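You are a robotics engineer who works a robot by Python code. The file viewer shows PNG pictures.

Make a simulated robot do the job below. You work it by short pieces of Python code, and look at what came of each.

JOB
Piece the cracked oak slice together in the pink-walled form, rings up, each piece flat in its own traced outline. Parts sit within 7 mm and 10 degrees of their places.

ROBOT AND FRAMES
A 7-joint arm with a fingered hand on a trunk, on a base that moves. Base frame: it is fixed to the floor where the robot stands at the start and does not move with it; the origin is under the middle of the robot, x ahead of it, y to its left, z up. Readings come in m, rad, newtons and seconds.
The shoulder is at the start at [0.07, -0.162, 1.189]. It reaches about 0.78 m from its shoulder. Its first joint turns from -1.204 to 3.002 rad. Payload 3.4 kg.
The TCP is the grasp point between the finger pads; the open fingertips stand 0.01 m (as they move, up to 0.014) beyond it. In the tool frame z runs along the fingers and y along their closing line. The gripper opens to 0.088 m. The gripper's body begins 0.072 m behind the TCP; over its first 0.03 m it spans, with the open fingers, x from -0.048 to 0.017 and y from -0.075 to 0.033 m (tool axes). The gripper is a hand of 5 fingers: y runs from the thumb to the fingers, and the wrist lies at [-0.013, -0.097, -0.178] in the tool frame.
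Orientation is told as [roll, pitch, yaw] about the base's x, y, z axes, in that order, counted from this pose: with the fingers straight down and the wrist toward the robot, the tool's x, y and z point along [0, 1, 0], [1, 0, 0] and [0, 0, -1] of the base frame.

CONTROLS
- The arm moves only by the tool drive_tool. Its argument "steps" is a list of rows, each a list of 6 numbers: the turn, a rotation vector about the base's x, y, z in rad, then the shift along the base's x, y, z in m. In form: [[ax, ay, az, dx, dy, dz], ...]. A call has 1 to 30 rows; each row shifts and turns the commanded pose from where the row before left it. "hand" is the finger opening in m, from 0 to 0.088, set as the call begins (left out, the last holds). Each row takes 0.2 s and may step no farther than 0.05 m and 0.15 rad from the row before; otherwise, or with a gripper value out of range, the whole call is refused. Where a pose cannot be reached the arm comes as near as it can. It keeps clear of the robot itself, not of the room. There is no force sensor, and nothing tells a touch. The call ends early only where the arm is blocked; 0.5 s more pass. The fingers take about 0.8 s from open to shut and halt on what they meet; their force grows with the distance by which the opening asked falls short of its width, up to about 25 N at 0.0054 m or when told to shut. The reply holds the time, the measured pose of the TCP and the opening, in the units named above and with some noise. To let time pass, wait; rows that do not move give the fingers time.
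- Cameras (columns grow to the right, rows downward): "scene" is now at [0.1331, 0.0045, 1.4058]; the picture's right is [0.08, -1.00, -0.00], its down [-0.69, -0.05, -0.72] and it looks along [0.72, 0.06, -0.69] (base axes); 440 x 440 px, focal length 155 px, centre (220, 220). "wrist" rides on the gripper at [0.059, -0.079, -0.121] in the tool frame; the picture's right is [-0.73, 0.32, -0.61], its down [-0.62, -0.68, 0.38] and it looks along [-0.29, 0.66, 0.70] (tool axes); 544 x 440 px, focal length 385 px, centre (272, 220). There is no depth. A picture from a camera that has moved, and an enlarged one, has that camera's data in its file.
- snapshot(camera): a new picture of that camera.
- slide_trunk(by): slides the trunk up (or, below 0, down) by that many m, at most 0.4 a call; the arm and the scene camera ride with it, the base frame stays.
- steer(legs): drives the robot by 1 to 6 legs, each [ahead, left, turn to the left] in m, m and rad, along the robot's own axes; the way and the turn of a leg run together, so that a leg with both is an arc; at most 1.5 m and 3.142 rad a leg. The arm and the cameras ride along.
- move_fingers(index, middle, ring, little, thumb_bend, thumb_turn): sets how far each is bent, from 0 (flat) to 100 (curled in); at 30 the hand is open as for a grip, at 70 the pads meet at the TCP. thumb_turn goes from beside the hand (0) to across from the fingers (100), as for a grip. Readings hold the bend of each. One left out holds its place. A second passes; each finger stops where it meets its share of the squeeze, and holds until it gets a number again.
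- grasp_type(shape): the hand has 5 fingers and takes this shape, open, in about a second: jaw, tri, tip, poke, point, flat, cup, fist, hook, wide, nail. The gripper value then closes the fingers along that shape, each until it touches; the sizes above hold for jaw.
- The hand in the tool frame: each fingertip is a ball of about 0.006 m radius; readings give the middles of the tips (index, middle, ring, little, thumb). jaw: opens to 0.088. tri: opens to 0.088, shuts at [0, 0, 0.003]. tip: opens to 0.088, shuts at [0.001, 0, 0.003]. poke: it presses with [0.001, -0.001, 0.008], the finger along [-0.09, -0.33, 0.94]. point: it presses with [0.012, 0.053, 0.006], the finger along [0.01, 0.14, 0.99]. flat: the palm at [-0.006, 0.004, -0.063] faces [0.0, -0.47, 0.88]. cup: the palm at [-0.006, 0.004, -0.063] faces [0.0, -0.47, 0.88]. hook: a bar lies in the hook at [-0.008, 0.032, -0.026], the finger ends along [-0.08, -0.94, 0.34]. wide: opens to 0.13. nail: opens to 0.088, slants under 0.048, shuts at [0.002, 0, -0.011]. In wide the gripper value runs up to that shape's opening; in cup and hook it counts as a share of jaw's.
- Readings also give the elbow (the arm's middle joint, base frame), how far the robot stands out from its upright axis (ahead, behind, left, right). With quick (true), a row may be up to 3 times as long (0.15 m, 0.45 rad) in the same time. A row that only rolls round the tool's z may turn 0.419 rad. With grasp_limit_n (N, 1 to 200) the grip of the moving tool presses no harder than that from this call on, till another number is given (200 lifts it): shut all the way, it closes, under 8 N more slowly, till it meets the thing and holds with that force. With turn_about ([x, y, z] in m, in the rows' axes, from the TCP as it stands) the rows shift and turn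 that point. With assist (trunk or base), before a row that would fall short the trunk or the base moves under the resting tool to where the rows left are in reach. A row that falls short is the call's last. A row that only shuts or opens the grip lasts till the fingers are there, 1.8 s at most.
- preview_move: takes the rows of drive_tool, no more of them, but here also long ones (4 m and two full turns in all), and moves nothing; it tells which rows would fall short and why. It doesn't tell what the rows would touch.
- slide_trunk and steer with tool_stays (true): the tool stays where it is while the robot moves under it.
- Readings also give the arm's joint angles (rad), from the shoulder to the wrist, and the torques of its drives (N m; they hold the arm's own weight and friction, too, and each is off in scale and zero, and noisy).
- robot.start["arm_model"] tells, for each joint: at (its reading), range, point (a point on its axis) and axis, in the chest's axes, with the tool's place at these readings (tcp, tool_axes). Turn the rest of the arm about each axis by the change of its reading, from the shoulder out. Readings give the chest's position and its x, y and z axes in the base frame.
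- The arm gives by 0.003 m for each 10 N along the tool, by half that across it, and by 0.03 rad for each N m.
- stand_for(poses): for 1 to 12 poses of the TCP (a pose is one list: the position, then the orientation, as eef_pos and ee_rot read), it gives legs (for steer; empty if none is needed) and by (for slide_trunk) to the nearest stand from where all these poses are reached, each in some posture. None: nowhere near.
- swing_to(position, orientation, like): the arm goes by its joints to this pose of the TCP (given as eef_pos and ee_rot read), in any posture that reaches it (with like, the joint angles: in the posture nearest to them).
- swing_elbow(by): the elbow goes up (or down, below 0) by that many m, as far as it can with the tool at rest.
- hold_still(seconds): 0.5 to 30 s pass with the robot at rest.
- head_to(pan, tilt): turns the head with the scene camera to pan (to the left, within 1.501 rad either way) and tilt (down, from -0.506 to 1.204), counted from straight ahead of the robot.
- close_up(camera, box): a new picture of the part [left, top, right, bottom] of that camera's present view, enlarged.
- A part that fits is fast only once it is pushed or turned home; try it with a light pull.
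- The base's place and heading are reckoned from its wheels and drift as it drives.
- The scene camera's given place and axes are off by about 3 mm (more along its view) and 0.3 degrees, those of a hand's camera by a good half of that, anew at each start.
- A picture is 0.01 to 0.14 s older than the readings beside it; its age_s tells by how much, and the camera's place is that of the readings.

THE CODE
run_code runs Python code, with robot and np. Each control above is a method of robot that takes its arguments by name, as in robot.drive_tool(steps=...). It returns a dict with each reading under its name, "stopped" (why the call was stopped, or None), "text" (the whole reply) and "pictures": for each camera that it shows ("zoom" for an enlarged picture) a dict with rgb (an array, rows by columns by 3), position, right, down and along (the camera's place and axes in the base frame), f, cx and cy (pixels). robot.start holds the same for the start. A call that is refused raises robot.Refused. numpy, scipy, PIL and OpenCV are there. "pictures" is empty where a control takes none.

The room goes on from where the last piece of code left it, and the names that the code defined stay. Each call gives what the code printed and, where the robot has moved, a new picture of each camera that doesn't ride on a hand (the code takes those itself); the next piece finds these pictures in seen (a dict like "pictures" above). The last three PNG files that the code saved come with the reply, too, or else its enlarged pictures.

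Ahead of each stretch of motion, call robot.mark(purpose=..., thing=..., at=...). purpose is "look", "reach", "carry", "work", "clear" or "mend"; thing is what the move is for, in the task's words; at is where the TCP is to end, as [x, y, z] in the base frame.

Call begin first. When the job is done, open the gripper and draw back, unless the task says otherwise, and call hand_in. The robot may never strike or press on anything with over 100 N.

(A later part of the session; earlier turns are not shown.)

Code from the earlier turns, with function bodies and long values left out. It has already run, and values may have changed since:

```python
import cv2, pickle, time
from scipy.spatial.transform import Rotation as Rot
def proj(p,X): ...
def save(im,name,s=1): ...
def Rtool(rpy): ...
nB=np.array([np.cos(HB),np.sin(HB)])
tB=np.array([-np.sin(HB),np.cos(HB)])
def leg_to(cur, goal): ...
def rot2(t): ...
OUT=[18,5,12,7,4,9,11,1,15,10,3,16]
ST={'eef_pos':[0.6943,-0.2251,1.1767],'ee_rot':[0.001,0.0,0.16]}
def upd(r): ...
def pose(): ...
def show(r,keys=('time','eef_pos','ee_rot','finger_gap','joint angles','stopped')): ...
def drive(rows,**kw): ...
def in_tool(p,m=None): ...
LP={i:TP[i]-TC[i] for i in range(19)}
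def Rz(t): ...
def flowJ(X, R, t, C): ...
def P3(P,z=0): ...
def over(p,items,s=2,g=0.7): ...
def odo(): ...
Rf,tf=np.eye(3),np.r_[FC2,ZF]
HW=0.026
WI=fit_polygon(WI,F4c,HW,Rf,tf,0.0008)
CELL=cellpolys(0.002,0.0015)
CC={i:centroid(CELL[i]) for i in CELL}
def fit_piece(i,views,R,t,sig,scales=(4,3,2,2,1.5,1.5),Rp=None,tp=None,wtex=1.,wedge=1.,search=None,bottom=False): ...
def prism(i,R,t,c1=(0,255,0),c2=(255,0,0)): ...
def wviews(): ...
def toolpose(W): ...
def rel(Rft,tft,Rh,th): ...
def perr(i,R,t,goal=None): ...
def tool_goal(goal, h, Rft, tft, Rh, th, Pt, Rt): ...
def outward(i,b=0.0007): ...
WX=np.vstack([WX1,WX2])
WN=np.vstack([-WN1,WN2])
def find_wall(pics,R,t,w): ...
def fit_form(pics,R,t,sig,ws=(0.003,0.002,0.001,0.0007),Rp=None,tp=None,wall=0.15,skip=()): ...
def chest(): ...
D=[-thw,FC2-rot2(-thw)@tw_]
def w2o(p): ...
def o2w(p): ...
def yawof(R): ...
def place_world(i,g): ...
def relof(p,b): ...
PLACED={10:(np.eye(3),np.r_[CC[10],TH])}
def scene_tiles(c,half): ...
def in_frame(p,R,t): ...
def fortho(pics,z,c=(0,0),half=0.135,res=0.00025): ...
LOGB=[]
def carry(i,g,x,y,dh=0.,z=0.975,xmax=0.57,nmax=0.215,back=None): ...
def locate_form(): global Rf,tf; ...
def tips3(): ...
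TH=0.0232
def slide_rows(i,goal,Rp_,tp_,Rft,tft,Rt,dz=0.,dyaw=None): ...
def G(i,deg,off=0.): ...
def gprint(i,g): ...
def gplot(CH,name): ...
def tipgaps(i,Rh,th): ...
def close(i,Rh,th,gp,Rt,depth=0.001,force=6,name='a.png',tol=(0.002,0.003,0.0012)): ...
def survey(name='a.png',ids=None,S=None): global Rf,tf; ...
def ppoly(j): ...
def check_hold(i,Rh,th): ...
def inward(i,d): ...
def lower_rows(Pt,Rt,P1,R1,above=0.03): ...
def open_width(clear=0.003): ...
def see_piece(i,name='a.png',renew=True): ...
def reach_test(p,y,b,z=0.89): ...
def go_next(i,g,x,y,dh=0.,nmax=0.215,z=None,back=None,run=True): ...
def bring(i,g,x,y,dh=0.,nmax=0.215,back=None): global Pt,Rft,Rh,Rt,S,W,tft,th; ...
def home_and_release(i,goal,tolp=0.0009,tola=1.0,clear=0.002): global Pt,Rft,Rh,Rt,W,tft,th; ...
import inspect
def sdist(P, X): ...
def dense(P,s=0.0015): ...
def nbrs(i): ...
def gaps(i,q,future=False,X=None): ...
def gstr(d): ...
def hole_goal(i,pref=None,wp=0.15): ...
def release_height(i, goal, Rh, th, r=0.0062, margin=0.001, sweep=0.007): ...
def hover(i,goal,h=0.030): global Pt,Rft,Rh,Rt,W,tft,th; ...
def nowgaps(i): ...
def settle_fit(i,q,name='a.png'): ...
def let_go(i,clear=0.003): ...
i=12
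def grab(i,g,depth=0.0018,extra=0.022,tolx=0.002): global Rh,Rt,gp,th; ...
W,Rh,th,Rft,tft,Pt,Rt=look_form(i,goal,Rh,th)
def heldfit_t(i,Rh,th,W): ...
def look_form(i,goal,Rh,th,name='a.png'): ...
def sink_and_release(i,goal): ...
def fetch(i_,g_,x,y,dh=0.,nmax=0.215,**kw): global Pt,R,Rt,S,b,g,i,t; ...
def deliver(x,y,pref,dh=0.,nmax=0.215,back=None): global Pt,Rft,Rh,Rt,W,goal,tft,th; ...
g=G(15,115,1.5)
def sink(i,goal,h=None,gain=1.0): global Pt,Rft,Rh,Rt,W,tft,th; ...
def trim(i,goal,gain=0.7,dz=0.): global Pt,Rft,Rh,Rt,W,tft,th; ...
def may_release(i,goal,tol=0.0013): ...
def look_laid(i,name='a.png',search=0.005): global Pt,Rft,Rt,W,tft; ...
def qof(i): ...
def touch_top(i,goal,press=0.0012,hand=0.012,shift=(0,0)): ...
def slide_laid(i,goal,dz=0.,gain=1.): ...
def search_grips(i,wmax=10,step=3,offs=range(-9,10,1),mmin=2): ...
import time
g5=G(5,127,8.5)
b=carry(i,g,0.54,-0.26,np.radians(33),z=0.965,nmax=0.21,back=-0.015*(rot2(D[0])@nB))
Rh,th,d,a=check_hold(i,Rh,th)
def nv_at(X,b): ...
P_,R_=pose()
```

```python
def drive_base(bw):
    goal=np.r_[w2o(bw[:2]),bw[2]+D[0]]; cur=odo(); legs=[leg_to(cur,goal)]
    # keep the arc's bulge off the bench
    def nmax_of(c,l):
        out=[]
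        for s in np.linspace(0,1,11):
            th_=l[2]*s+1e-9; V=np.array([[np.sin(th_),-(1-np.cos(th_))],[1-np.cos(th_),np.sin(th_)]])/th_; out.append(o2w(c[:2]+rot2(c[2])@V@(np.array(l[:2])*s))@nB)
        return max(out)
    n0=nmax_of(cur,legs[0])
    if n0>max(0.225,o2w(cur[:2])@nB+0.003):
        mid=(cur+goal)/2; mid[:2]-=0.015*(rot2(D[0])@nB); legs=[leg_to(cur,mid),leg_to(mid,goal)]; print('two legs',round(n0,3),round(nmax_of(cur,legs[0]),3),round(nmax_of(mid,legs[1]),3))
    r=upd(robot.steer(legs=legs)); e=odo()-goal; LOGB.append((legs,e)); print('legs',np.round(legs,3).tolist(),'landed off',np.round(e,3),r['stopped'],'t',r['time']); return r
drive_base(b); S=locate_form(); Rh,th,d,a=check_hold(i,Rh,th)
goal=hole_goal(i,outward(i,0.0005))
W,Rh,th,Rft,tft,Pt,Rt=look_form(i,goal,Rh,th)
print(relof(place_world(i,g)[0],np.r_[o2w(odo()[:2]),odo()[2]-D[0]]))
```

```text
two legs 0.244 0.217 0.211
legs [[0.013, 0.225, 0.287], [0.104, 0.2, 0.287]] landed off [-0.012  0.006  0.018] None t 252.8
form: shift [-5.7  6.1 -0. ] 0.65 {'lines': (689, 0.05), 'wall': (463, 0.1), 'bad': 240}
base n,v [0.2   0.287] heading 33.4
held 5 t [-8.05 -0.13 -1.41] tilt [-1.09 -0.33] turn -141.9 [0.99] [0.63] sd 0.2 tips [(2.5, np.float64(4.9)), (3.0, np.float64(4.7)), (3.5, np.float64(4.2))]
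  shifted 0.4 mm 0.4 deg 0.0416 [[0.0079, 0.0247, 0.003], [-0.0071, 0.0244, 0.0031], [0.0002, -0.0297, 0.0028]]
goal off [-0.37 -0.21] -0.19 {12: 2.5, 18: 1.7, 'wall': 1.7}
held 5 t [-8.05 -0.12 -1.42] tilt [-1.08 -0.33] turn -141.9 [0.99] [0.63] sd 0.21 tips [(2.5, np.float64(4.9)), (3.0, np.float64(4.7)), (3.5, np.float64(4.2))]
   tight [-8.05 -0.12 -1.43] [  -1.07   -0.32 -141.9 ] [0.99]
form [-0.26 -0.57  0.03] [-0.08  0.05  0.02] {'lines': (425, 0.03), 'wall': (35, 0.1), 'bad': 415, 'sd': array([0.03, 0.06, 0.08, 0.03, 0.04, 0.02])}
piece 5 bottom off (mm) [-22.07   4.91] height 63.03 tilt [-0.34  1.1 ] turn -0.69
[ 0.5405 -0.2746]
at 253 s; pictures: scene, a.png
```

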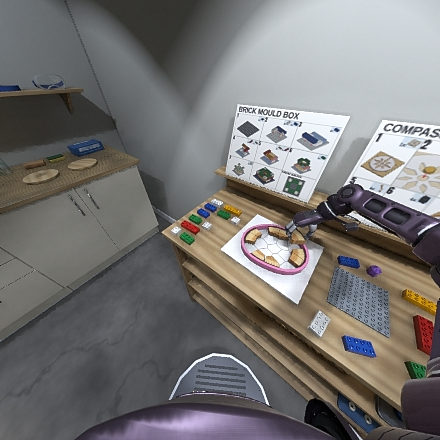

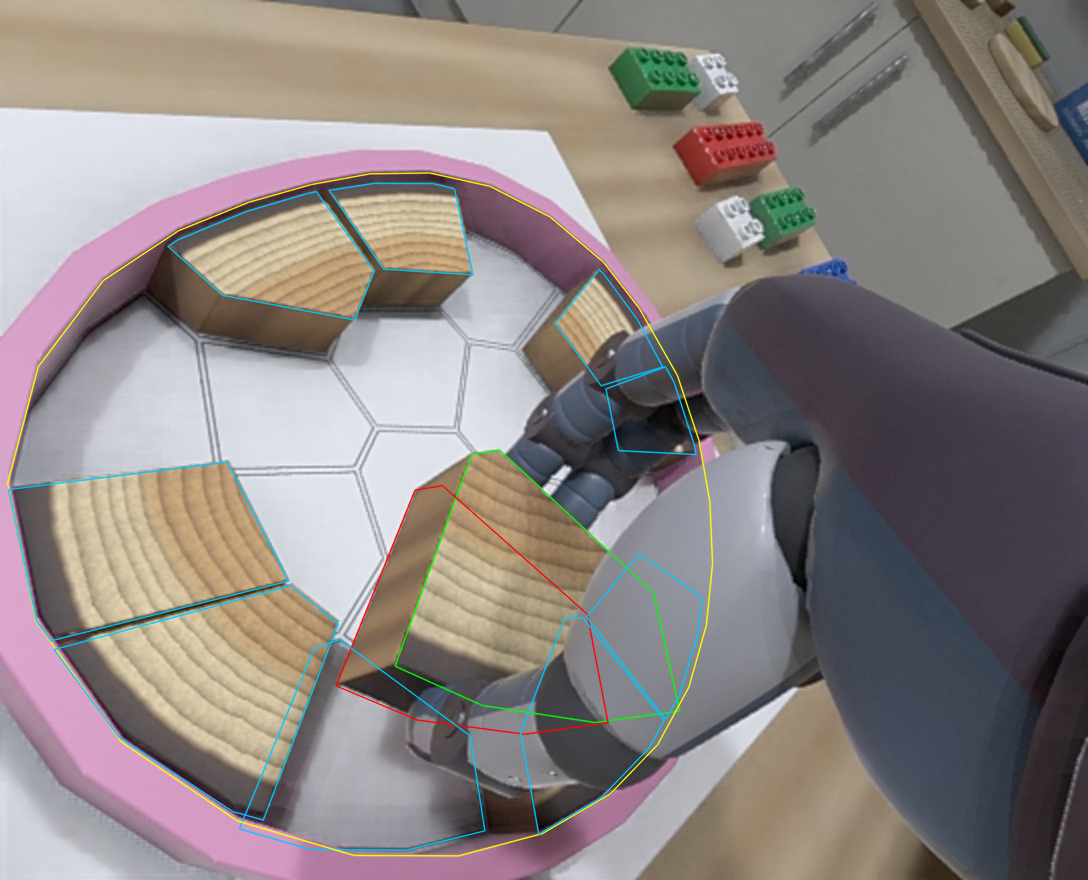

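```python
def skew3(v): return np.array([[0,-v[2],v[1]],[v[2],0,-v[0]],[-v[1],v[0],0]])
def mask_held(v,i,Rh,th):
    X=np.vstack([P3(LP[i]*1.03,0.0005),P3(LP[i]*1.03,-TH-0.0005)])@Rh.T+th; out=[]
    for p in v:
        q=dict(p); im=np.ascontiguousarray(p['rgb']).copy(); uv=np.array([proj(p,x) for x in X]); cv2.fillConvexPoly(im,cv2.convexHull(np.round(uv).astype(np.int32)),(60,70,110)); q['rgb']=im
        for k in list(q):
            if k.startswith('_'): del q[k]
        out.append(q)
    return out
def fuse_form(v,R0,t0,sig,skip=(),verbose=True):
    R,t,info=fit_form(v,R0,t0,sig); Hp=np.diag(1/np.array(sig,float)**2); Hf=Hp+(info['H']-Hp)*0.25; Rl,tl=R.copy(),t.copy(); meas=[]; p0=v[0]
    for j in PLACED:
        if j in skip: continue
        Rp,tp=PLACED[j]; Rj,tj=R@Rp,R@tp+t; uv=proj(p0,tj)
        if not(-20<uv[0]<560 and -20<uv[1]<460): continue
        try: Rm,tm,inf=fit_piece(j,[v],Rj,tj,[.002,.002,.002,.02,.02,.05],scales=(4,3,2,1.5,1.5),search=(0.003,),wedge=0.5)
        except Exception as e: continue
        if not inf['ncc'] or inf['ncc'][0]<0.85 or inf['vis'][0]<0.3: continue
        Hj=inf['H']-np.diag(1/np.array([.002,.002,.002,.02,.02,.05])**2)*0.99
        Cj=np.linalg.inv(Hj)*4+np.diag(np.array([.00015,.00015,.0001,.002,.002,.005])**2); meas.append((j,Rm,tm,np.linalg.inv(Cj),inf['vis'][0]))
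    for it in range(4):
        H=Hf.copy(); b=Hf@np.r_[R.T@(tl-t),Rot.from_matrix(R.T@Rl).as_rotvec()]; res={}
        for j,Rm,tm,Hj,_ in meas:
            Rp,tp=PLACED[j]; Rj,tj=R@Rp,R@tp+t; e=np.r_[Rj.T@(tm-tj),Rot.from_matrix(Rj.T@Rm).as_rotvec()]
            J=np.zeros((6,6)); J[:3,:3]=Rp.T; J[:3,3:]=-Rp.T@skew3(tp); J[3:,3:]=Rp.T; w=1/(1+(e@Hj@e/25 if it else 0)); H+=w*J.T@Hj@J; b+=w*J.T@Hj@e
            C=R.T@(p0['position']-t); m=R.T@(tm-t); flat=C+(m-C)*(TH-C[2])/(m[2]-C[2]); res[j]=(np.round((flat-tp)[:2]*1e3,1).tolist(),round(_,2))
        dp=np.linalg.solve(H,b); t=t+R@dp[:3]; R=R@Rot.from_rotvec(dp[3:]).as_matrix()
    tcp0,tcp1=-Rl.T@tl,-R.T@t
    if verbose: print('  form: lines',info['lines'],'wall',info['wall'],'fused shift at tcp',np.round((tcp1-tcp0)*1e3,2),'laid',res)
    return R,t,dict(H=H,res=res)
print(W[0].keys())
t0=time.time(); v=mask_held([in_tool(p) for p in W],i,Rh,th); R_,t_,inf=fuse_form(v,Rt.T@Rf,Rt.T@(tf-Pt),[.005,.005,.0015,.003,.003,.01]); print(time.time()-t0)
perr(i,*rel(R_,t_,Rh,th),goal); save(v[0]['rgb'],'a.png')
```

```text
dict_keys(['position', 'right', 'down', 'along', 'f', 'cx', 'cy', 'age_s', 'rgb'])
  form: lines (416, 0.03) wall (35, 0.1) fused shift at tcp [ 0.15  0.02 -0.21] laid {9: ([-0.5, 0.4], 0.9), 7: ([-0.3, 0.3], 0.95), 11: ([-0.6, 0.4], 0.98), 12: ([-0.4, 0.2], 0.95), 15: ([-0.6, 0.5], 0.58)}
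5.8065173625946045
piece 5 bottom off (mm) [-21.94   4.95] height 62.8 tilt [-0.31  1.18] turn -0.66
at 253 s; pictures: a.png
```

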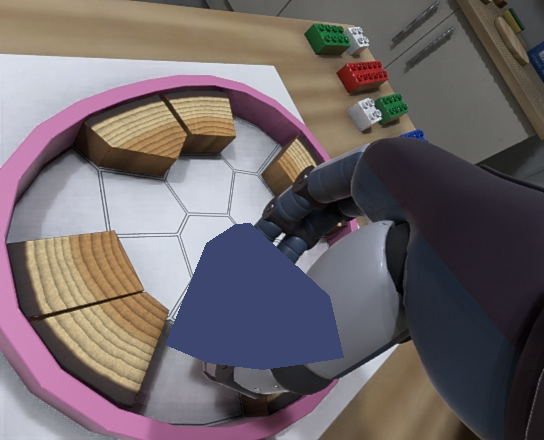

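```python
R1,t1,inf=fit_form(v,Rt.T@Rf,Rt.T@(tf-Pt),[.005,.005,.0015,.003,.003,.01],wall=0); Wf=[in_frame(p,R1,t1) for p in v]; print(inf['lines'],inf['sd'])
S=scene_tiles(tf[:2],0.145)
R2,t2,inf=fit_form(S,Rf,tf,[.005,.005,.002,.005,.005,.02],wall=0); Sf=[in_frame(p,R2,t2) for p in S]; print(inf['lines'],inf['sd'],np.round((t2-tf)*1e3,2))
for j in (7,9,11,12,15):
    Rj,tj,inf=fit_piece(j,[Sf,Wf],*PLACED[j],[.003,.003,.003,1e-3,1e-3,.05],search=(0.003,),wedge=0.3)
    print(j,np.round((tj-PLACED[j][1])*1e3,2),round(np.degrees(yawof(Rj)-yawof(PLACED[j][0])),2),inf['ncc'],inf['vis'],inf['sd'][:3])
for nm,V in(('wrist',Wf),('scene',Sf)):
    d2,g2=find_wall(V,np.eye(3),np.zeros(3),0.0012); m=g2>0.012; J=np.einsum('nk,nkp->np',WN,flowJ(P3(WX,HW),np.eye(3),np.zeros(3),V[0]['position']))
    x=np.linalg.lstsq(J[m][:,:3],d2[m],rcond=None)[0]; print(nm,m.sum(),'wall shift',np.round(x*1e3,2),'rms',np.std(d2[m]-J[m][:,:3]@x)*1e3,np.std(d2[m])*1e3, 'z only',np.linalg.lstsq(J[m][:,2:3],d2[m],rcond=None)[0]*1e3)
save(fortho(Wf,TH),'a.png')
```

```text
(419, 0.03) [0.04 0.07 0.1  0.03 0.04 0.02]
(707, 0.06) [0.1  0.03 0.12 0.03 0.02 0.02] [-0.27 -0.11  0.33]
7 [-0.38  0.19  0.36] -0.06 [0.97, 0.9] [0.96, 0.94] [0.04 0.02 0.06]
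9 [-0.34  0.11  0.38] 0.04 [0.98, 0.93] [0.9, 0.9] [0.02 0.04 0.03]
11 [-0.34  0.04  0.43] 0.02 [0.99, 0.99] [0.99, 0.97] [0.01 0.04 0.02]
12 [-0.45  0.15  0.35] -0.01 [0.98, 0.99] [0.97, 0.95] [0.03 0.02 0.04]
15 [-0.36 -0.09  0.47] -0.03 [0.99, 0.99] [0.99, 0.57] [0.04 0.03 0.03]
wrist 445 wall shift [-0.53  0.25  0.28] rms 0.25011614804165555 0.7079526632914395 z only [0.6696]
scene 663 wall shift [-0.04  0.19 -0.04] rms 0.22763167476039634 0.26154964375913226 z only [0.0126]
at 253 s; pictures: a.png
```

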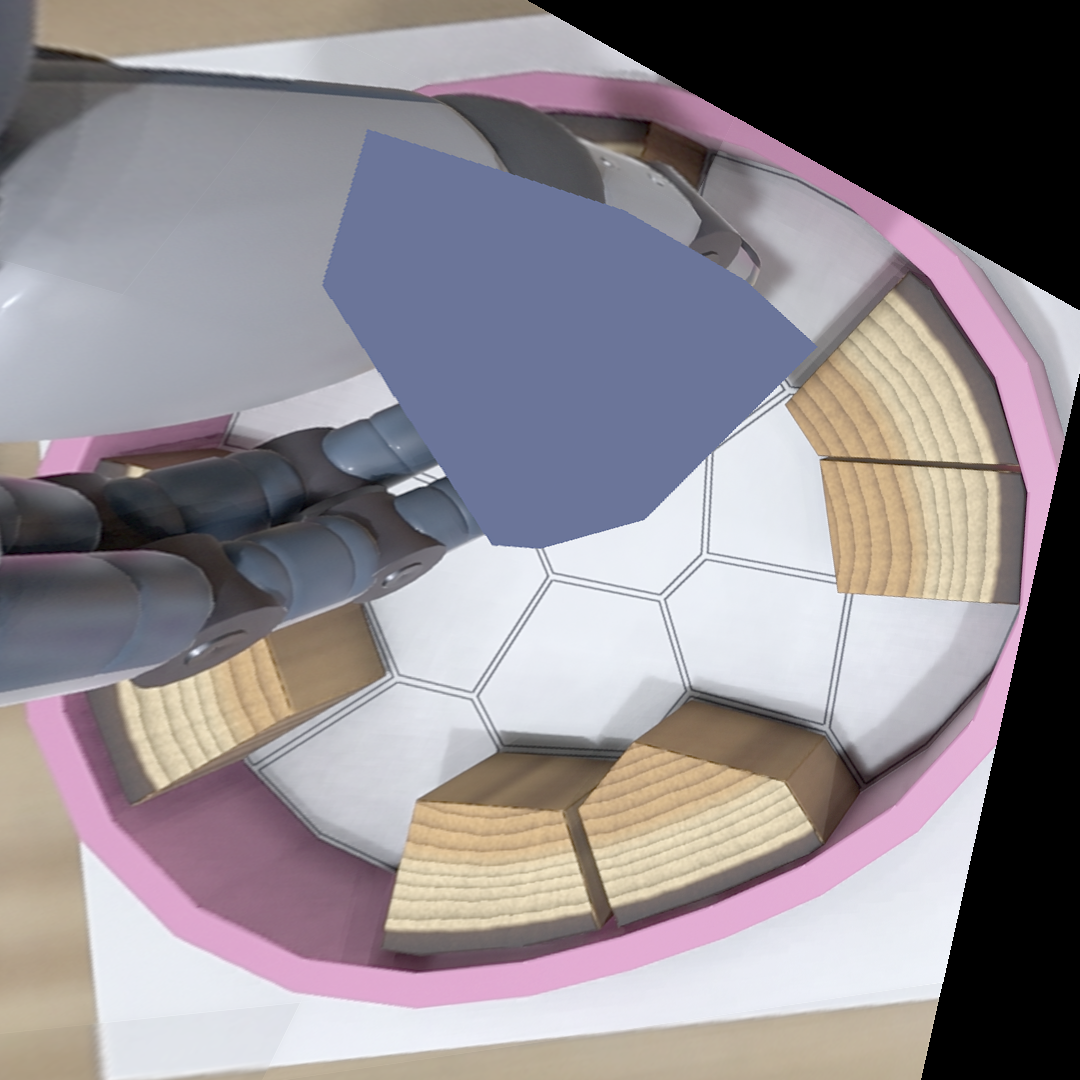

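```python
LOFF=np.array([0.0004,-0.0001,-0.0004])
src=inspect.getsource(fit_form).replace("find_dbl(pics,DX,DN,R,t,w)","find_dbl(pics,DX,DN,R,t+R@LOFF,w)"); exec(src)
R_,t_,inf=fuse_form(v,Rt.T@Rf,Rt.T@(tf-Pt),[.005,.005,.0015,.003,.003,.01])
def look_form(i,goal,Rh,th,name='a.png'):
    W=wviews(); Rh,th=heldfit_t(i,Rh,th,W); Pt,Rt=toolpose(W); v=[in_tool(p) for p in W]
    Rft,tft,info=fuse_form(mask_held(v,i,Rh,th),Rt.T@Rf,Rt.T@(tf-Pt),[.003,.003,.0015,.003,.003,.01],skip=(i,)); print('  form vs readings',np.round((Rt@tft+Pt-tf)*1e3,2))
    perr(i,*rel(Rft,tft,Rh,th),goal)
    it=prism(i,Rh,th)+[(P3(CELL[i])@Rft.T+tft,(0,200,255))]+[(P3(WI,HW)@Rft.T+tft,(255,255,0))]+[((P3(LP[j])@PLACED[j][0].T+PLACED[j][1])@Rft.T+tft,(0,200,255)) for j in PLACED]
    save(over(v[0],it),name); return W,Rh,th,Rft,tft,Pt,Rt
Rft,tft=R_,t_
hover(i,goal,0.0295)
```

```text
form: lines (418, 0.03) wall (271, 0.1) fused shift at tcp [ 0.02 -0.04  0.04] laid {9: ([0.0, 0.1], 0.9), 7: ([0.0, 0.1], 0.95), 11: ([0.0, -0.0], 0.98), 12: ([-0.0, -0.0], 0.95), 15: ([-0.0, -0.1], 0.58)}
{'time': 253.8, 'eef_pos': [0.6761, 0.5316, 0.9306], 'ee_rot': [-0.022, 0.002, 2.35], 'finger_gap': 0.0416, 'joint angles': [1.463, 0.894, -1.679, 1.08, 2.251, -1.23, -1.492], 'stopped': None}
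held 5 t [-8.08 -0.09 -1.39] tilt [-1.06 -0.33] turn -141.89 [0.99] [0.63] sd 0.2 tips [(2.5, np.float64(4.8)), (3.0, np.float64(4.6)), (3.5, np.float64(4.2))]
   tight [-8.06 -0.13 -1.44] [  -1.04   -0.29 -141.88] [0.99]
  form: lines (475, 0.04) wall (248, 0.1) fused shift at tcp [ 0.02 -0.03 -0.01] laid {9: ([-0.0, 0.1], 0.91), 7: ([0.0, 0.1], 0.94), 11: ([-0.0, 0.0], 1.0), 12: ([-0.0, 0.0], 0.94), 15: ([-0.1, -0.0], 0.99)}
  form vs readings [-0.22 -0.41  0.13]
piece 5 bottom off (mm) [-0.96 -0.79] height 30.05 tilt [ 0.15 -0.1 ] turn 0.16
  gaps {12: 1.3, 18: 2.7, 'wall': 1.8} lowest corner 30.0
at 254 s; pictures: scene, a.png
```

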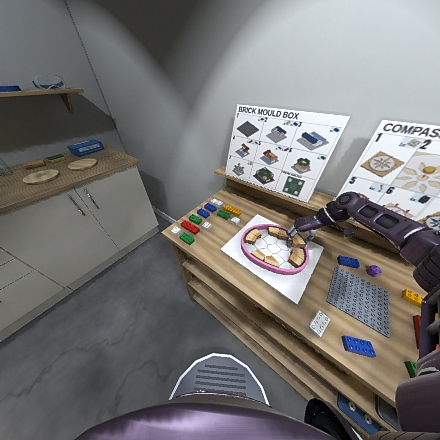

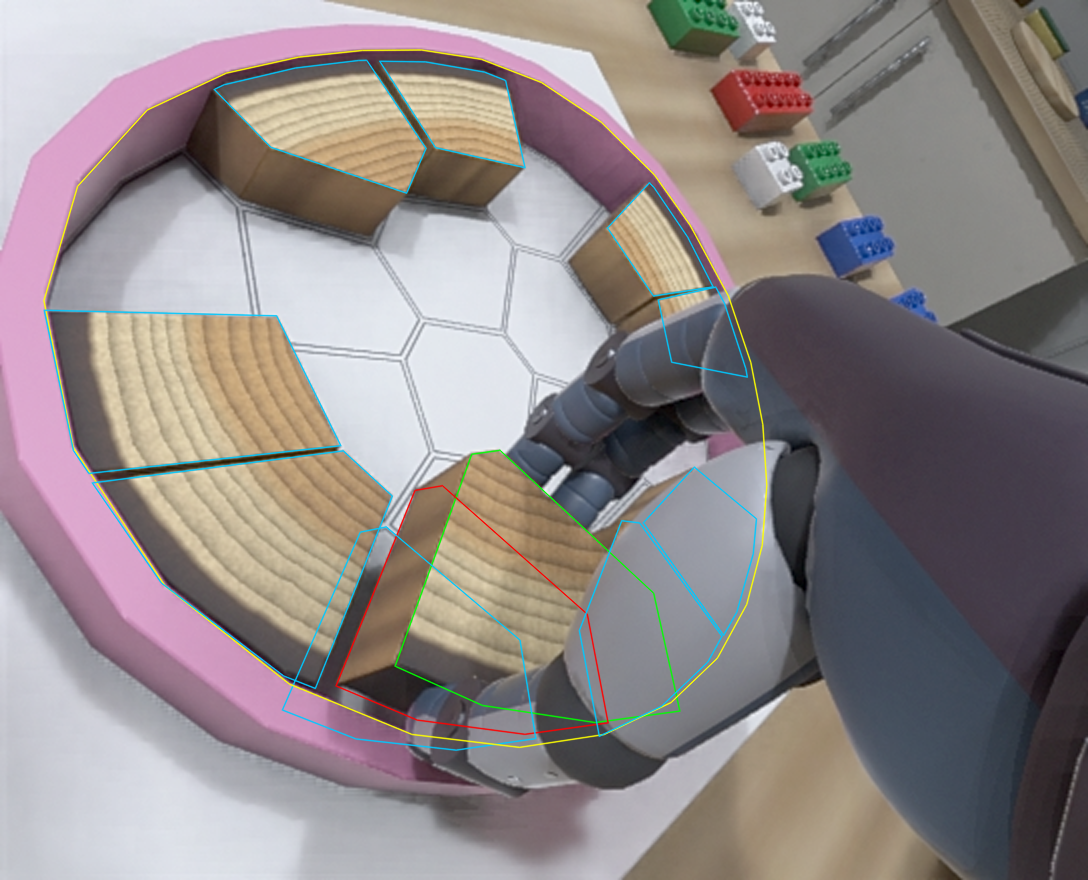

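```python
def sink(i,goal,h=None,gain=0.7):
    global W,Rh,th,Rft,tft,Pt,Rt
    Rp_,tp_=rel(Rft,tft,Rh,th); bot=tp_-TH*Rp_[:,2]; h=release_height(i,goal,Rh,th) if h is None else h
    rim=HW if i in OUT else TH
    row=[gain*v for v in slide_rows(i,goal,Rp_,tp_,Rft,tft,Rt,dz=0.)]; d=bot[2]-h; d0=max(0,min(d,bot[2]-rim-0.003)); row[5]=-float(d0); d-=d0; rows=[row]
    if np.linalg.norm(bot[:2]-goal[:2])>0.0015 and d>0.004: rows.append([0,0,0,0,0,-0.0015]); d-=0.0015
    n=max(1,int(np.ceil(d/0.005))); rows+=([[0,0,0,0,0,float(-d/n)]]*n if d>0.0004 else [])
    print('corr',np.round(np.array(row[3:5])@Rf[:2,:2]*1e3,2))
    show(drive(rows)); W,Rh,th,Rft,tft,Pt,Rt=look_form(i,goal,Rh,th); print('  release height',round(h*1e3,1)); return nowgaps(i)
def settle_fit(i,q,name='a.png'):
    global W,Pt,Rt,Rft,tft
    W=wviews(); Pt,Rt=toolpose(W); v=[in_tool(p) for p in W]
    Rft,tft,info=fuse_form(v,Rt.T@Rf,Rt.T@(tf-Pt),[.003,.003,.0015,.003,.003,.01],skip=(i,)); vf=[in_frame(p,Rft,tft) for p in v]
    R,t,inf=fit_piece(i,[[vf[0],vf[-1]]],Rz(q[2]),np.r_[q[:2],TH],[.004,.004,.004,.1,.1,.1],search=(0.007,np.radians([-6,-3,0,3,6])))
    print('settled',inf['ncc'],inf['vis']); perr(i,R,t)
    save(over(vf[0],prism(i,R,t)+[(P3(CELL[i],TH),(0,200,255)),(P3(WI,HW),(255,255,0))]),name)
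    if abs(t[2]-TH)<0.002 and R[2,2]>np.cos(np.radians(2.5)):
        R,t,inf=fit_piece(i,[[vf[0],vf[-1]]],Rz(yawof(R)),np.r_[t[:2],TH],[.004,.004,1e-4,1e-4,1e-4,.1],search=(0.003,)); perr(i,R,t); print('  gaps',gstr(gaps(i,np.r_[t[:2],yawof(R)],True)))
    return R,t,inf
sink(i,goal)
if may_release(i,goal): print(let_go(i))
```

```text
corr [0.66 0.57]
{'time': 255.1, 'eef_pos': [0.677, 0.5332, 0.915], 'ee_rot': [-0.022, 0.004, 2.35], 'finger_gap': 0.0416, 'joint angles': [1.424, 0.878, -1.67, 1.047, 2.251, -1.216, -1.522], 'stopped': None}
held 5 t [-8.03 -0.23 -1.33] tilt [-0.94 -0.45] turn -141.08 [0.99] [0.63] sd 0.19 tips [(2.4, np.float64(4.8)), (2.3, np.float64(4.8)), (3.6, np.float64(4.7))]
   tight [-8.01 -0.26 -1.38] [  -0.94   -0.4  -141.08] [0.99]
  form: lines (489, 0.03) wall (152, 0.12) fused shift at tcp [ 0.02 -0.03  0.  ] laid {9: ([-0.0, 0.1], 0.91), 7: ([0.0, 0.1], 0.95), 11: ([-0.0, -0.0], 1.0), 12: ([-0.0, 0.0], 0.91), 15: ([-0.1, -0.0], 0.99)}
  form vs readings [-0.38  0.48  0.2 ]
piece 5 bottom off (mm) [ 0.55 -0.18] height 14.0 tilt [ 0.31 -0.2 ] turn -0.7
  release height 14.2
  gaps {12: 2.4, 18: 1.7, 'wall': 0.7} lowest corner 13.8
256.4 0.0556 [[0.008, 0.0327, 0.0033], [-0.0066, 0.0328, 0.003], [0.0002, -0.034, 0.0028]]
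  form: lines (493, 0.03) wall (144, 0.12) fused shift at tcp [ 0.07  0.03 -0.02] laid {9: ([-0.0, 0.1], 0.91), 7: ([-0.1, 0.1], 0.95), 11: ([-0.0, 0.0], 1.0), 12: ([-1.2, -1.3], 0.95), 15: ([-0.1, -0.0], 0.99)}
settled [0.99] [0.82]
piece 5 bottom off (mm) [-4.39 -1.28] height -0.38 tilt [-0.01 -0.01] turn -0.76
piece 5 bottom off (mm) [-4.38 -1.43] height -0.16 tilt [-0. -0.] turn -0.75
  gaps {0: -2.4, 12: -1.4, 17: 0.4, 18: 4.0, 'wall': 4.0}
True
at 256 s; pictures: scene, a.png
```

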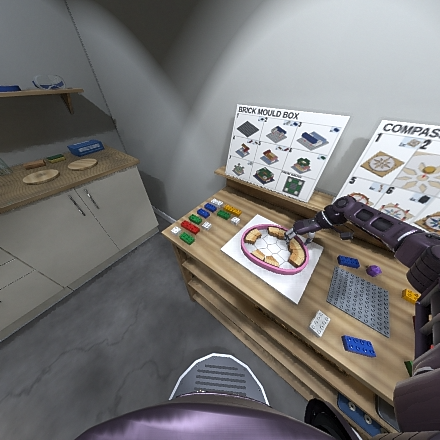

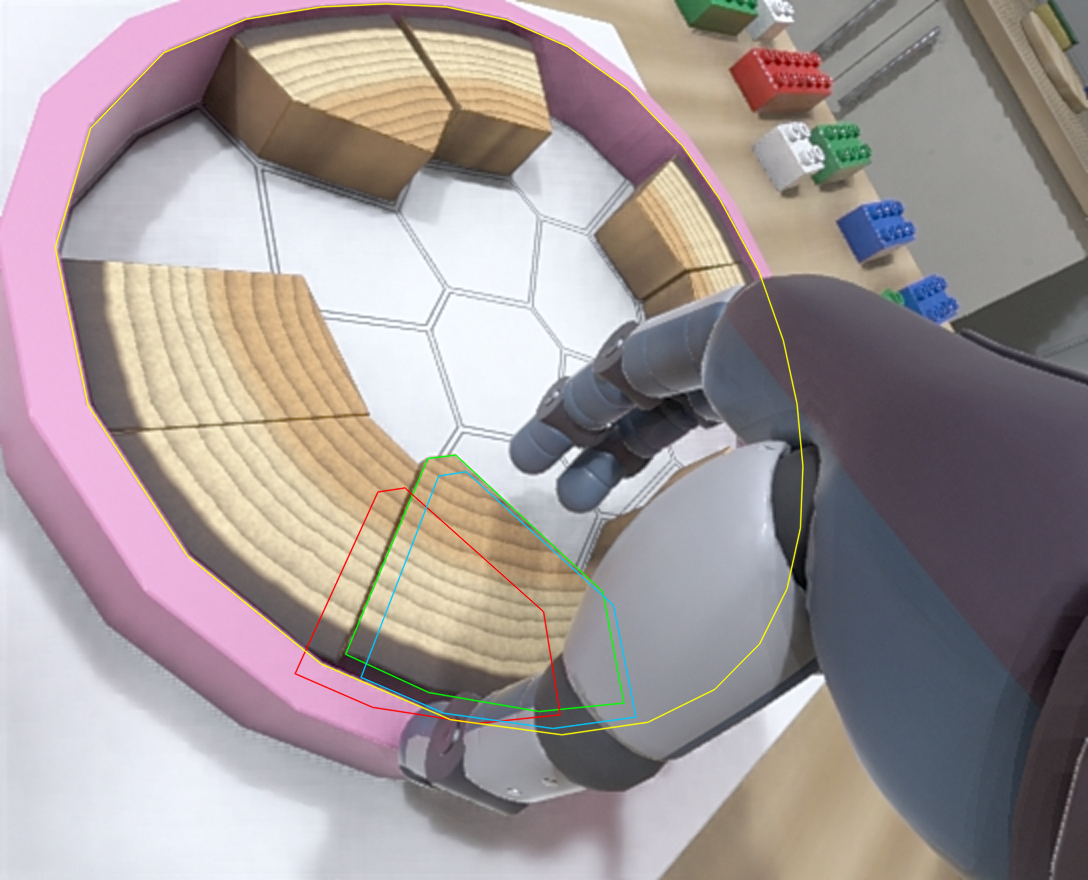

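```python
def look_laid(i,name='a.png',search=0.005):
    global W,Pt,Rt,Rft,tft
    W=wviews(); Pt,Rt=toolpose(W); v=[in_tool(p) for p in W]
    Rft,tft,info=fuse_form(v,Rt.T@Rf,Rt.T@(tf-Pt),[.003,.003,.0015,.003,.003,.01],skip=(i,)); vf=[in_frame(p,Rft,tft) for p in v]
    R,t,inf=fit_piece(i,[[vf[0],vf[-1]]],*PLACED[i],[.005,.005,1e-4,1e-4,1e-4,.1],search=(search,np.radians([-4,-2,0,2,4])))
    tcp=-Rft.T@tft; print('laid',inf['ncc'],inf['vis'],'tcp in form',np.round(tcp*1e3,1),'tip bottoms',[round(float((Rft.T@(np.array(X_)-tft))[2]-0.006)*1e3,1) for X_ in tips3()]); perr(i,R,t)
    if inf['ncc'] and inf['ncc'][0]>0.65: PLACED[i]=(Rz(yawof(R)),np.r_[t[:2],TH])
    else: print('NOT SEEN')
    print('  gaps',gstr(gaps(i,qof(i),future=True)))
    save(over(vf[0],prism(i,R,t)+[(P3(CELL[i],TH),(0,200,255)),(P3(WI,HW),(255,255,0))]),name)
def nudge(i,goal,press=0.0022,hand=0.012,shift=(0,0),gain=1.25):
    tcp=-Rft.T@tft; q=qof(i); at=q[:2]+shift; d=Rf@np.r_[at-tcp[:2],0]
    robot.mark(purpose='mend',thing='oak piece %d'%i,at=[*map(float,Rf@np.r_[goal[:2],TH+0.008]+tf)])
    Rtf=Rf@Rft.T; rv=Rot.from_matrix(Rz(yawof(Rtf@Rtool([0,0,0]).T))@Rtool([0,0,0])@Rtf.T).as_rotvec()
    dz=TH+0.0092-press-tcp[2]; n=max(2,int(np.ceil(np.linalg.norm(d)/0.02)))
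    rows=[[*map(float,rv/n),float(d[0]/n),float(d[1]/n),0]]*n+[[0,0,0,0,0,float(dz*f)] for f in(0.5,0.3,0.2)]
    a=gain*(goal[2]-q[2]); new=q[:2]+gain*(goal[:2]-q[:2])+rot2(a)@(at-q[:2]); d=Rf@np.r_[new-at,0]; n=max(1,int(np.ceil(np.linalg.norm(d)/0.004)))
    rows+=[[0,0,float(a/n),float(d[0]/n),float(d[1]/n),0]]*n
    show(drive(rows,hand=hand)); PLACED[i]=(Rz((q[2]+goal[2])/2),np.r_[q[:2]+0.7*(goal[:2]-q[:2]),TH]); look_laid(i,search=0.004+np.linalg.norm(d)*0.7)
PLACED[12]=(PLACED[12][0],PLACED[12][1]+[-0.0012,-0.0013,0])
goal=np.r_[CC[i]+[0.0003,-0.0008],0]; print(gstr(gaps(i,goal,True)))
nudge(i,goal)
```

```text
{0: 2.3, 12: 4.3, 17: 2.8, 18: 2.1, 'wall': 0.7}
{'time': 258.4, 'eef_pos': [0.6845, 0.5393, 0.9113], 'ee_rot': [0.001, -0.003, 2.36], 'finger_gap': 0.0126, 'joint angles': [1.407, 0.806, -1.653, 0.901, 2.274, -1.292, -1.58], 'stopped': None}
  form: lines (507, 0.03) wall (99, 0.13) fused shift at tcp [ 0.05 -0.01  0.02] laid {10: ([-0.1, -0.0], 0.55), 9: ([-0.0, 0.1], 0.91), 7: ([-0.2, 0.1], 0.95), 11: ([-0.0, -0.0], 1.0), 12: ([-0.1, -0.1], 0.95), 15: ([-0.1, -0.0], 1.0)}
laid [0.92] [0.53] tcp in form [ 72.4 -54.1  32.8] tip bottoms [24.1, 23.9, 24.6]
piece 5 bottom off (mm) [-0.77 -1.85] height -0.06 tilt [-0. -0.] turn -1.42
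  gaps {0: 1.2, 12: 2.2, 17: 2.5, 18: 3.4, 'wall': 0.9}
at 259 s; pictures: scene, a.png
```

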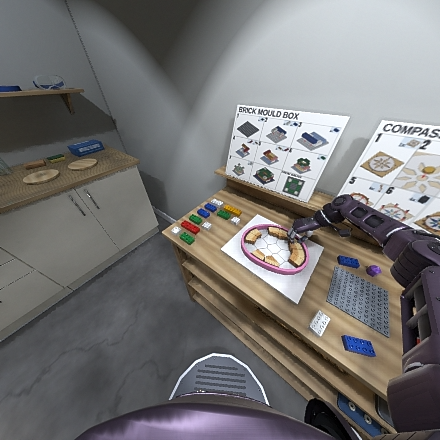

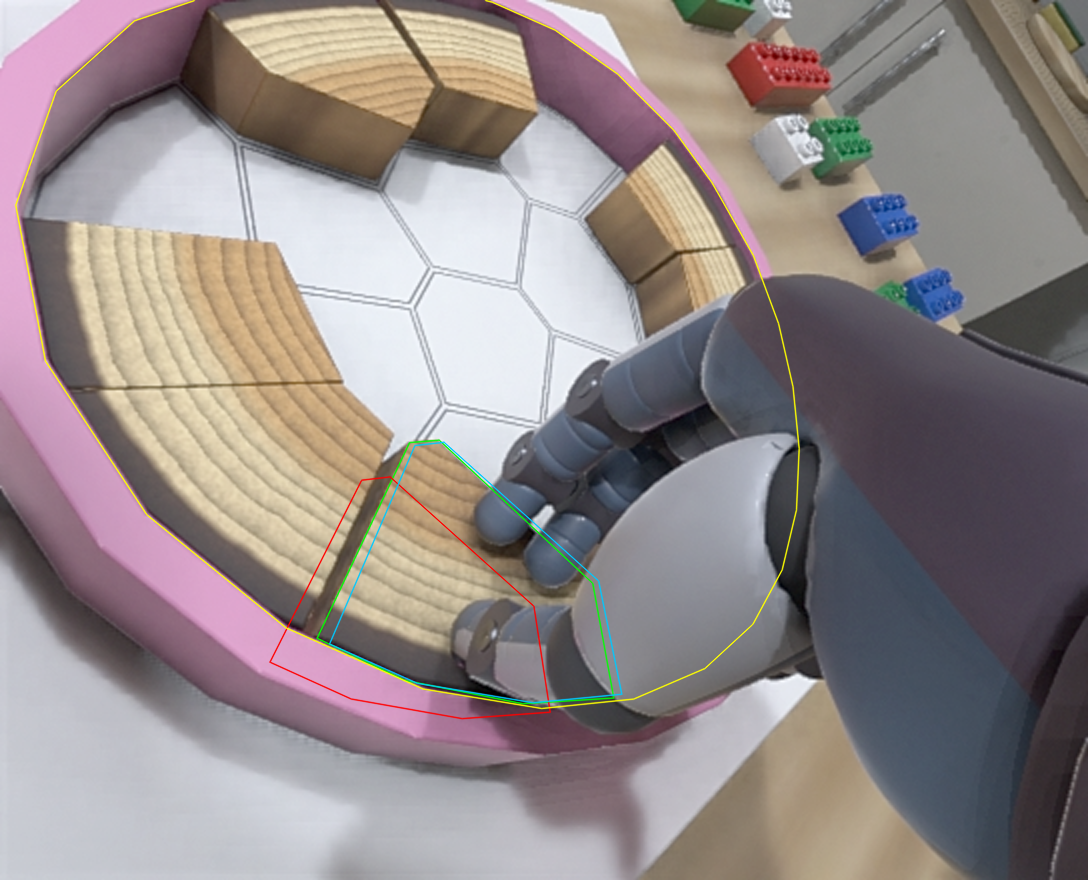

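```python
fetch(13,G(13,-69,0),0.49,-0.24)
```

```text
13 place  -69 pick   56 wedge  5.5 margin  6 off   0 w 55 skew  1.0 wall  37 [-4. -4. -7.]
pick rel [ 0.49 -0.24] 48
{'time': 260.7, 'eef_pos': [0.6396, 0.494, 0.9864], 'ee_rot': [-0.003, 0.006, 1.696], 'finger_gap': 0.0128, 'joint angles': [1.74, 1.253, -1.859, 1.773, 1.852, -0.84, -0.442], 'stopped': None}
form (712, 0.06) (465, 0.11)
10 off   1.5   1.1 turn  -0.6  moved  0.0 -0.1 [0.99] [0.96] 
18 off   1.7  -1.0 turn   0.2  moved -0.0  0.0 [0.99] [1.0] 
 9 off  -0.2  -0.7 turn   0.1  moved  0.0 -0.0 [0.98] [0.9] 
 7 off  -0.5  -0.9 turn   0.0  moved -0.2  0.1 [0.96] [0.96] 
11 off   0.4   1.9 turn  -1.7  moved  0.1 -0.1 [0.99] [0.99] 
12 off  -2.4  -2.5 turn  -0.4  moved -0.2 -0.2 [0.97] [0.98] 
16 off   2.5  -1.7 turn  -0.5  moved -0.0 -0.0 [0.98] [0.98] 
15 off   2.5   0.5 turn  -2.7  moved  0.0 -0.1 [0.99] [0.99] 
 5 off  -0.0  -2.6 turn  -1.5  moved  0.8 -0.8 [0.98] [0.98] 
two legs 0.243 0.204 0.199
legs [[-0.153, -0.283, -0.291], [-0.035, -0.319, -0.291]] landed off [ 0.005 -0.001  0.01 ] None t 265.2
tray: seen [0, 1, 2, 3, 4, 6, 8, 13, 14, 17] resid [0.1 0.  0.1 0.  0.  0.  0.1 0.  0.1 0. ] drift change [ 1.6 -0.5] 0.03
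base n,v [ 0.195 -0.354] heading 0.5
seen 13 [-0.1  0.2 -0. ] [0.97] [1.0]
  edges [ 0.06  0.04 -0.22] [(95, -0.03), (30, 0.04)]
  texture renewed
[-0.007  0.025 -0.099] [ 0.4861 -0.2417]
at 265 s; pictures: scene, b.png, a.png
```

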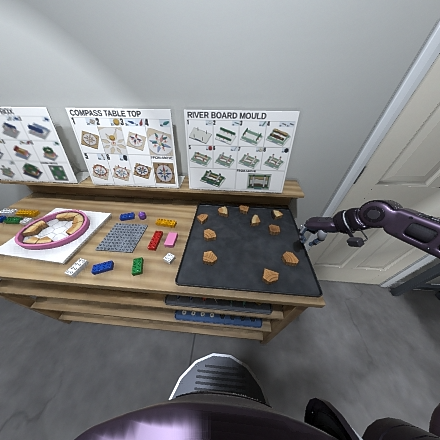

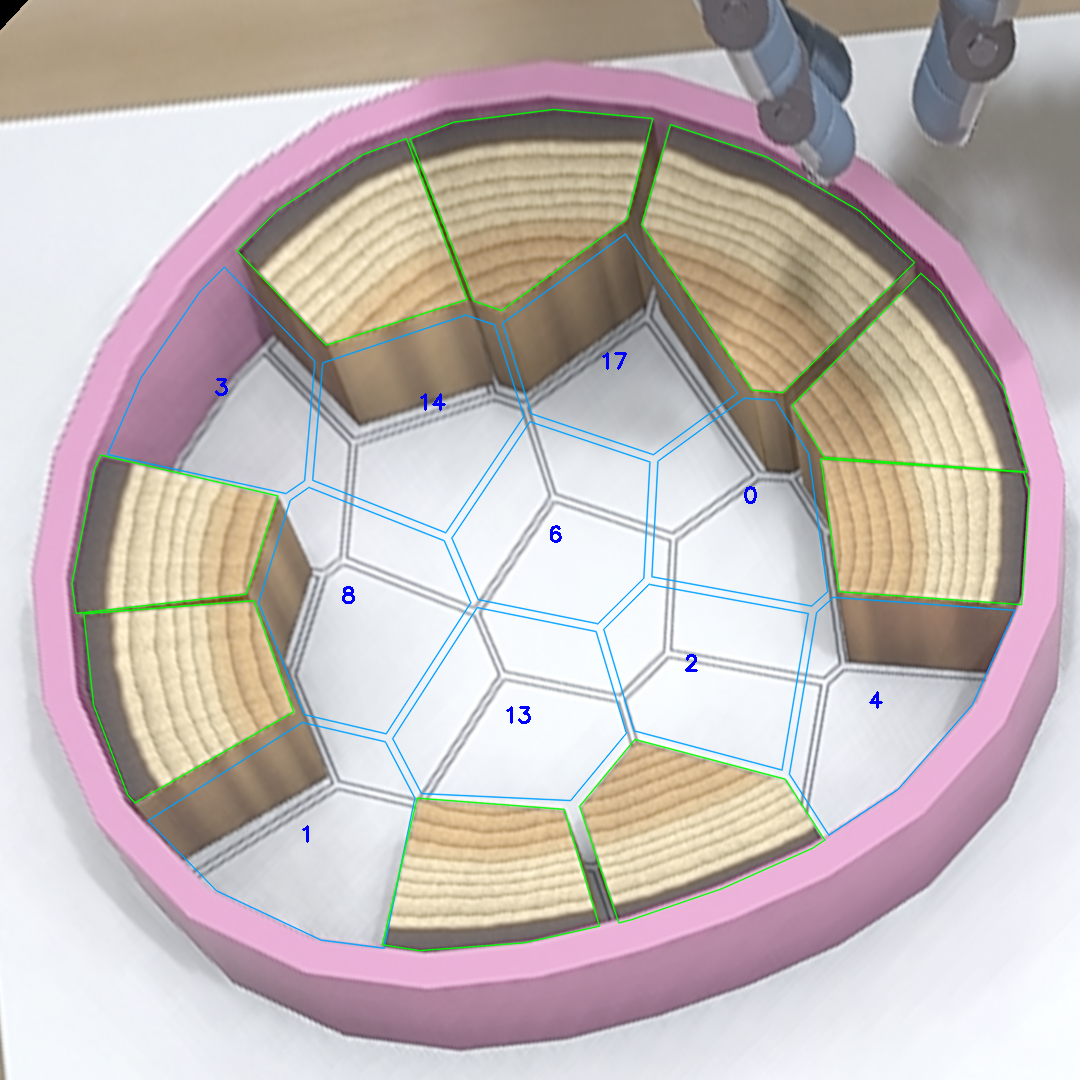

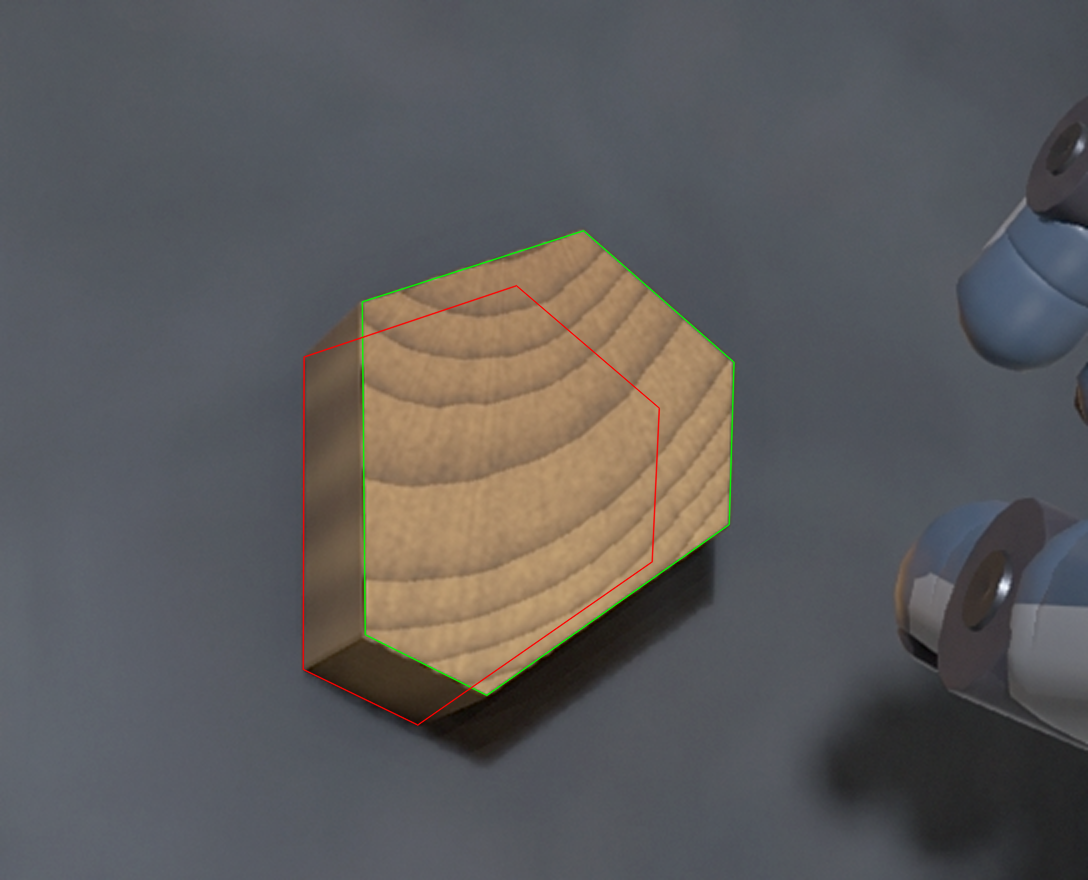

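```python
grab(i,g,depth=0.004,extra=0.02)
```

```text
{'time': 266.9, 'eef_pos': [0.823, -0.4127, 0.8846], 'ee_rot': [-0.002, -0.001, 1.118], 'finger_gap': 0.0771, 'joint angles': [1.513, 1.155, -1.943, 1.74, 1.723, -0.536, -0.396], 'stopped': None}
grip point in tool [-0.88 -1.19 -3.92] {'ncc': [0.96], 'vis': [0.76], 'edge': [(58, -0.02), (25, 0.07)], 'sd': array([0.02, 0.09, 0.12, 0.09, 0.15, 0.07])}
268.5 0.0519 [[0.0068, 0.0311, 0.004], [-0.0071, 0.0297, 0.0043], [0.0003, -0.0334, 0.0033]]
held 13 t [-0.46  1.46 -4.23] tilt [-0.44  0.22] turn 21.73 [0.96] [0.79] sd 0.13 tips [(3.3, np.float64(8.2)), (3.2, np.float64(8.4)), (4.8, np.float64(7.7))]
at 268 s; pictures: scene, a.png
```

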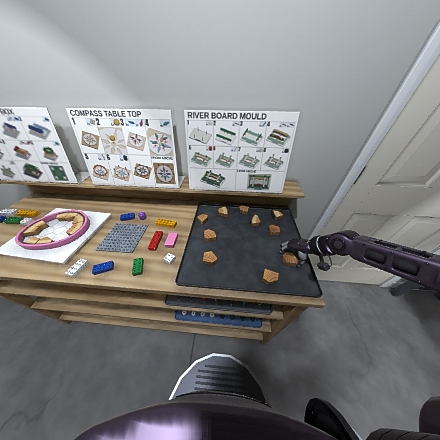

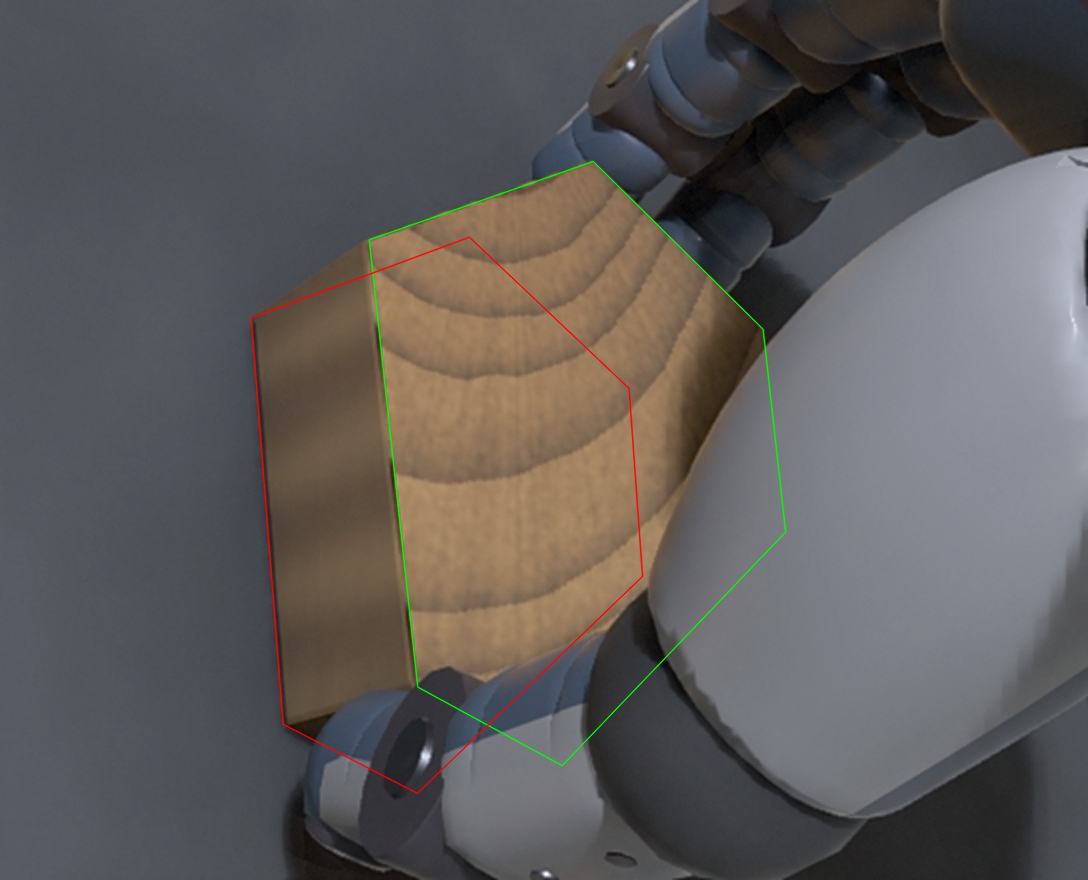

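```python
bring(i,g,0.50,-0.08); goal=np.r_[CC[i]+[-0.0002,-0.0003],0]; print(gstr(gaps(i,goal,True)),'release h',release_height(i,goal,Rh,th))
W,Rh,th,Rft,tft,Pt,Rt=look_form(i,goal,Rh,th); assert np.linalg.norm(Rt@tft+Pt-tf)<0.005
pre=goal+[0.003,0.001,0]; print(gstr(gaps(i,pre)))
P1,R1=tool_goal(pre,0.003,Rft,tft,Rh,th,Pt,Rt); rows=lower_rows(Pt,Rt,P1,R1); pv=robot.preview_move(steps=rows); assert 'every row is in reach' in pv['text'],pv['text']
show(drive(rows)); W,Rh,th,Rft,tft,Pt,Rt=look_form(i,goal,Rh,th); nowgaps(i)
```

```text
place rel [ 0.5  -0.08] -78
{'time': 273.0, 'eef_pos': [0.7932, -0.254, 0.9639], 'ee_rot': [0.005, 0.006, -1.08], 'finger_gap': 0.0508, 'joint angles': [2.016, 0.079, -2.388, 1.616, 1.752, -1.407, 2.669], 'stopped': None}
held 13 t [-0.48  1.62 -4.07] tilt [-0.1   0.05] turn 21.39 [0.97] [0.78] sd 0.11 tips [(3.2, np.float64(7.6)), (2.9, np.float64(7.3)), (5.0, np.float64(7.4))]
  shifted 0.2 mm 0.5 deg 0.0508 [[0.008, 0.0312, 0.0035], [-0.0068, 0.0297, 0.0033], [0.0003, -0.0334, 0.0033]]
legs [[0.014, 0.876, -0.01]] landed off [-0.008 -0.004  0.014] None t 277.7
form: shift [-3.6  9.2  0. ] 0.43 {'lines': (391, 0.05), 'wall': (428, 0.1), 'bad': 217}
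base n,v [0.198 0.514] heading 0.3
held 13 t [-0.39  1.66 -3.95] tilt [1.09 0.21] turn 21.61 [0.9] [0.77] sd 0.14 tips [(3.2, np.float64(7.4)), (2.8, np.float64(6.7)), (5.0, np.float64(7.4))]
  shifted 0.2 mm 1.2 deg 0.0512 [[0.0069, 0.0312, 0.0037], [-0.0087, 0.0294, 0.0027], [0.0003, -0.0334, 0.0033]]
{1: 2.2, 2: 1.8, 6: 2.1, 8: 2.4, 9: 2.3, 11: 1.0} release h 0.0004
held 13 t [-0.37  1.63 -3.99] tilt [1.16 0.23] turn 21.63 [0.9] [0.77] sd 0.13 tips [(3.2, np.float64(7.4)), (2.8, np.float64(6.8)), (5.0, np.float64(7.4))]
   tight [-0.35  1.61 -4.01] [ 1.01  0.24 21.63] [0.9]
  form: lines (540, 0.03) wall (125, 0.1) fused shift at tcp [-0.03  0.04 -0.  ] laid {18: ([-0.0, -0.0], 0.9), 7: ([0.0, -0.0], 0.96), 11: ([-0.0, -0.0], 0.51), 12: ([0.1, 0.0], 0.96), 15: ([-0.1, 0.0], 0.3), 5: ([-0.0, -0.1], 0.96)}
  form vs readings [ 0.47 -0.26 -0.85]
piece 13 bottom off (mm) [-2.52 -5.63] height 65.44 tilt [0.26 0.94] turn -0.24
{9: 4.9, 11: 3.9}
{'time': 279.1, 'eef_pos': [0.562, 0.5994, 0.9009], 'ee_rot': [0.018, -0.006, -1.071], 'finger_gap': 0.0512, 'joint angles': [1.857, 0.023, -2.429, 1.52, 1.66, -1.353, 2.73], 'stopped': None}
held 13 t [-0.17  1.31 -4.37] tilt [0.5  0.38] turn 21.62 [0.91] [0.77] sd 0.13 tips [(3.6, np.float64(7.8)), (3.2, np.float64(7.0)), (4.7, np.float64(7.9))]
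   tight [-0.28  1.48 -4.15] [ 0.53  0.31 21.58] [0.91]
  form: lines (422, 0.02) wall (68, 0.09) fused shift at tcp [-0.02  0.01 -0.01] laid {18: ([-0.0, -0.1], 0.98), 7: ([-0.0, -0.1], 0.9), 11: ([-0.0, -0.0], 0.3), 12: ([0.1, -0.0], 0.98), 16: ([0.1, -0.2], 0.64), 15: ([-0.0, 0.0], 0.5), 5: ([-0.0, -0.1], 0.97)}
  form vs readings [-0.11  0.06 -0.18]
piece 13 bottom off (mm) [3.4  3.38] height 3.05 tilt [ 0.23 -0.51] turn 0.03
  gaps {9: 7.0, 11: 4.2} lowest corner 2.8
at 279 s; pictures: scene, a.png
```

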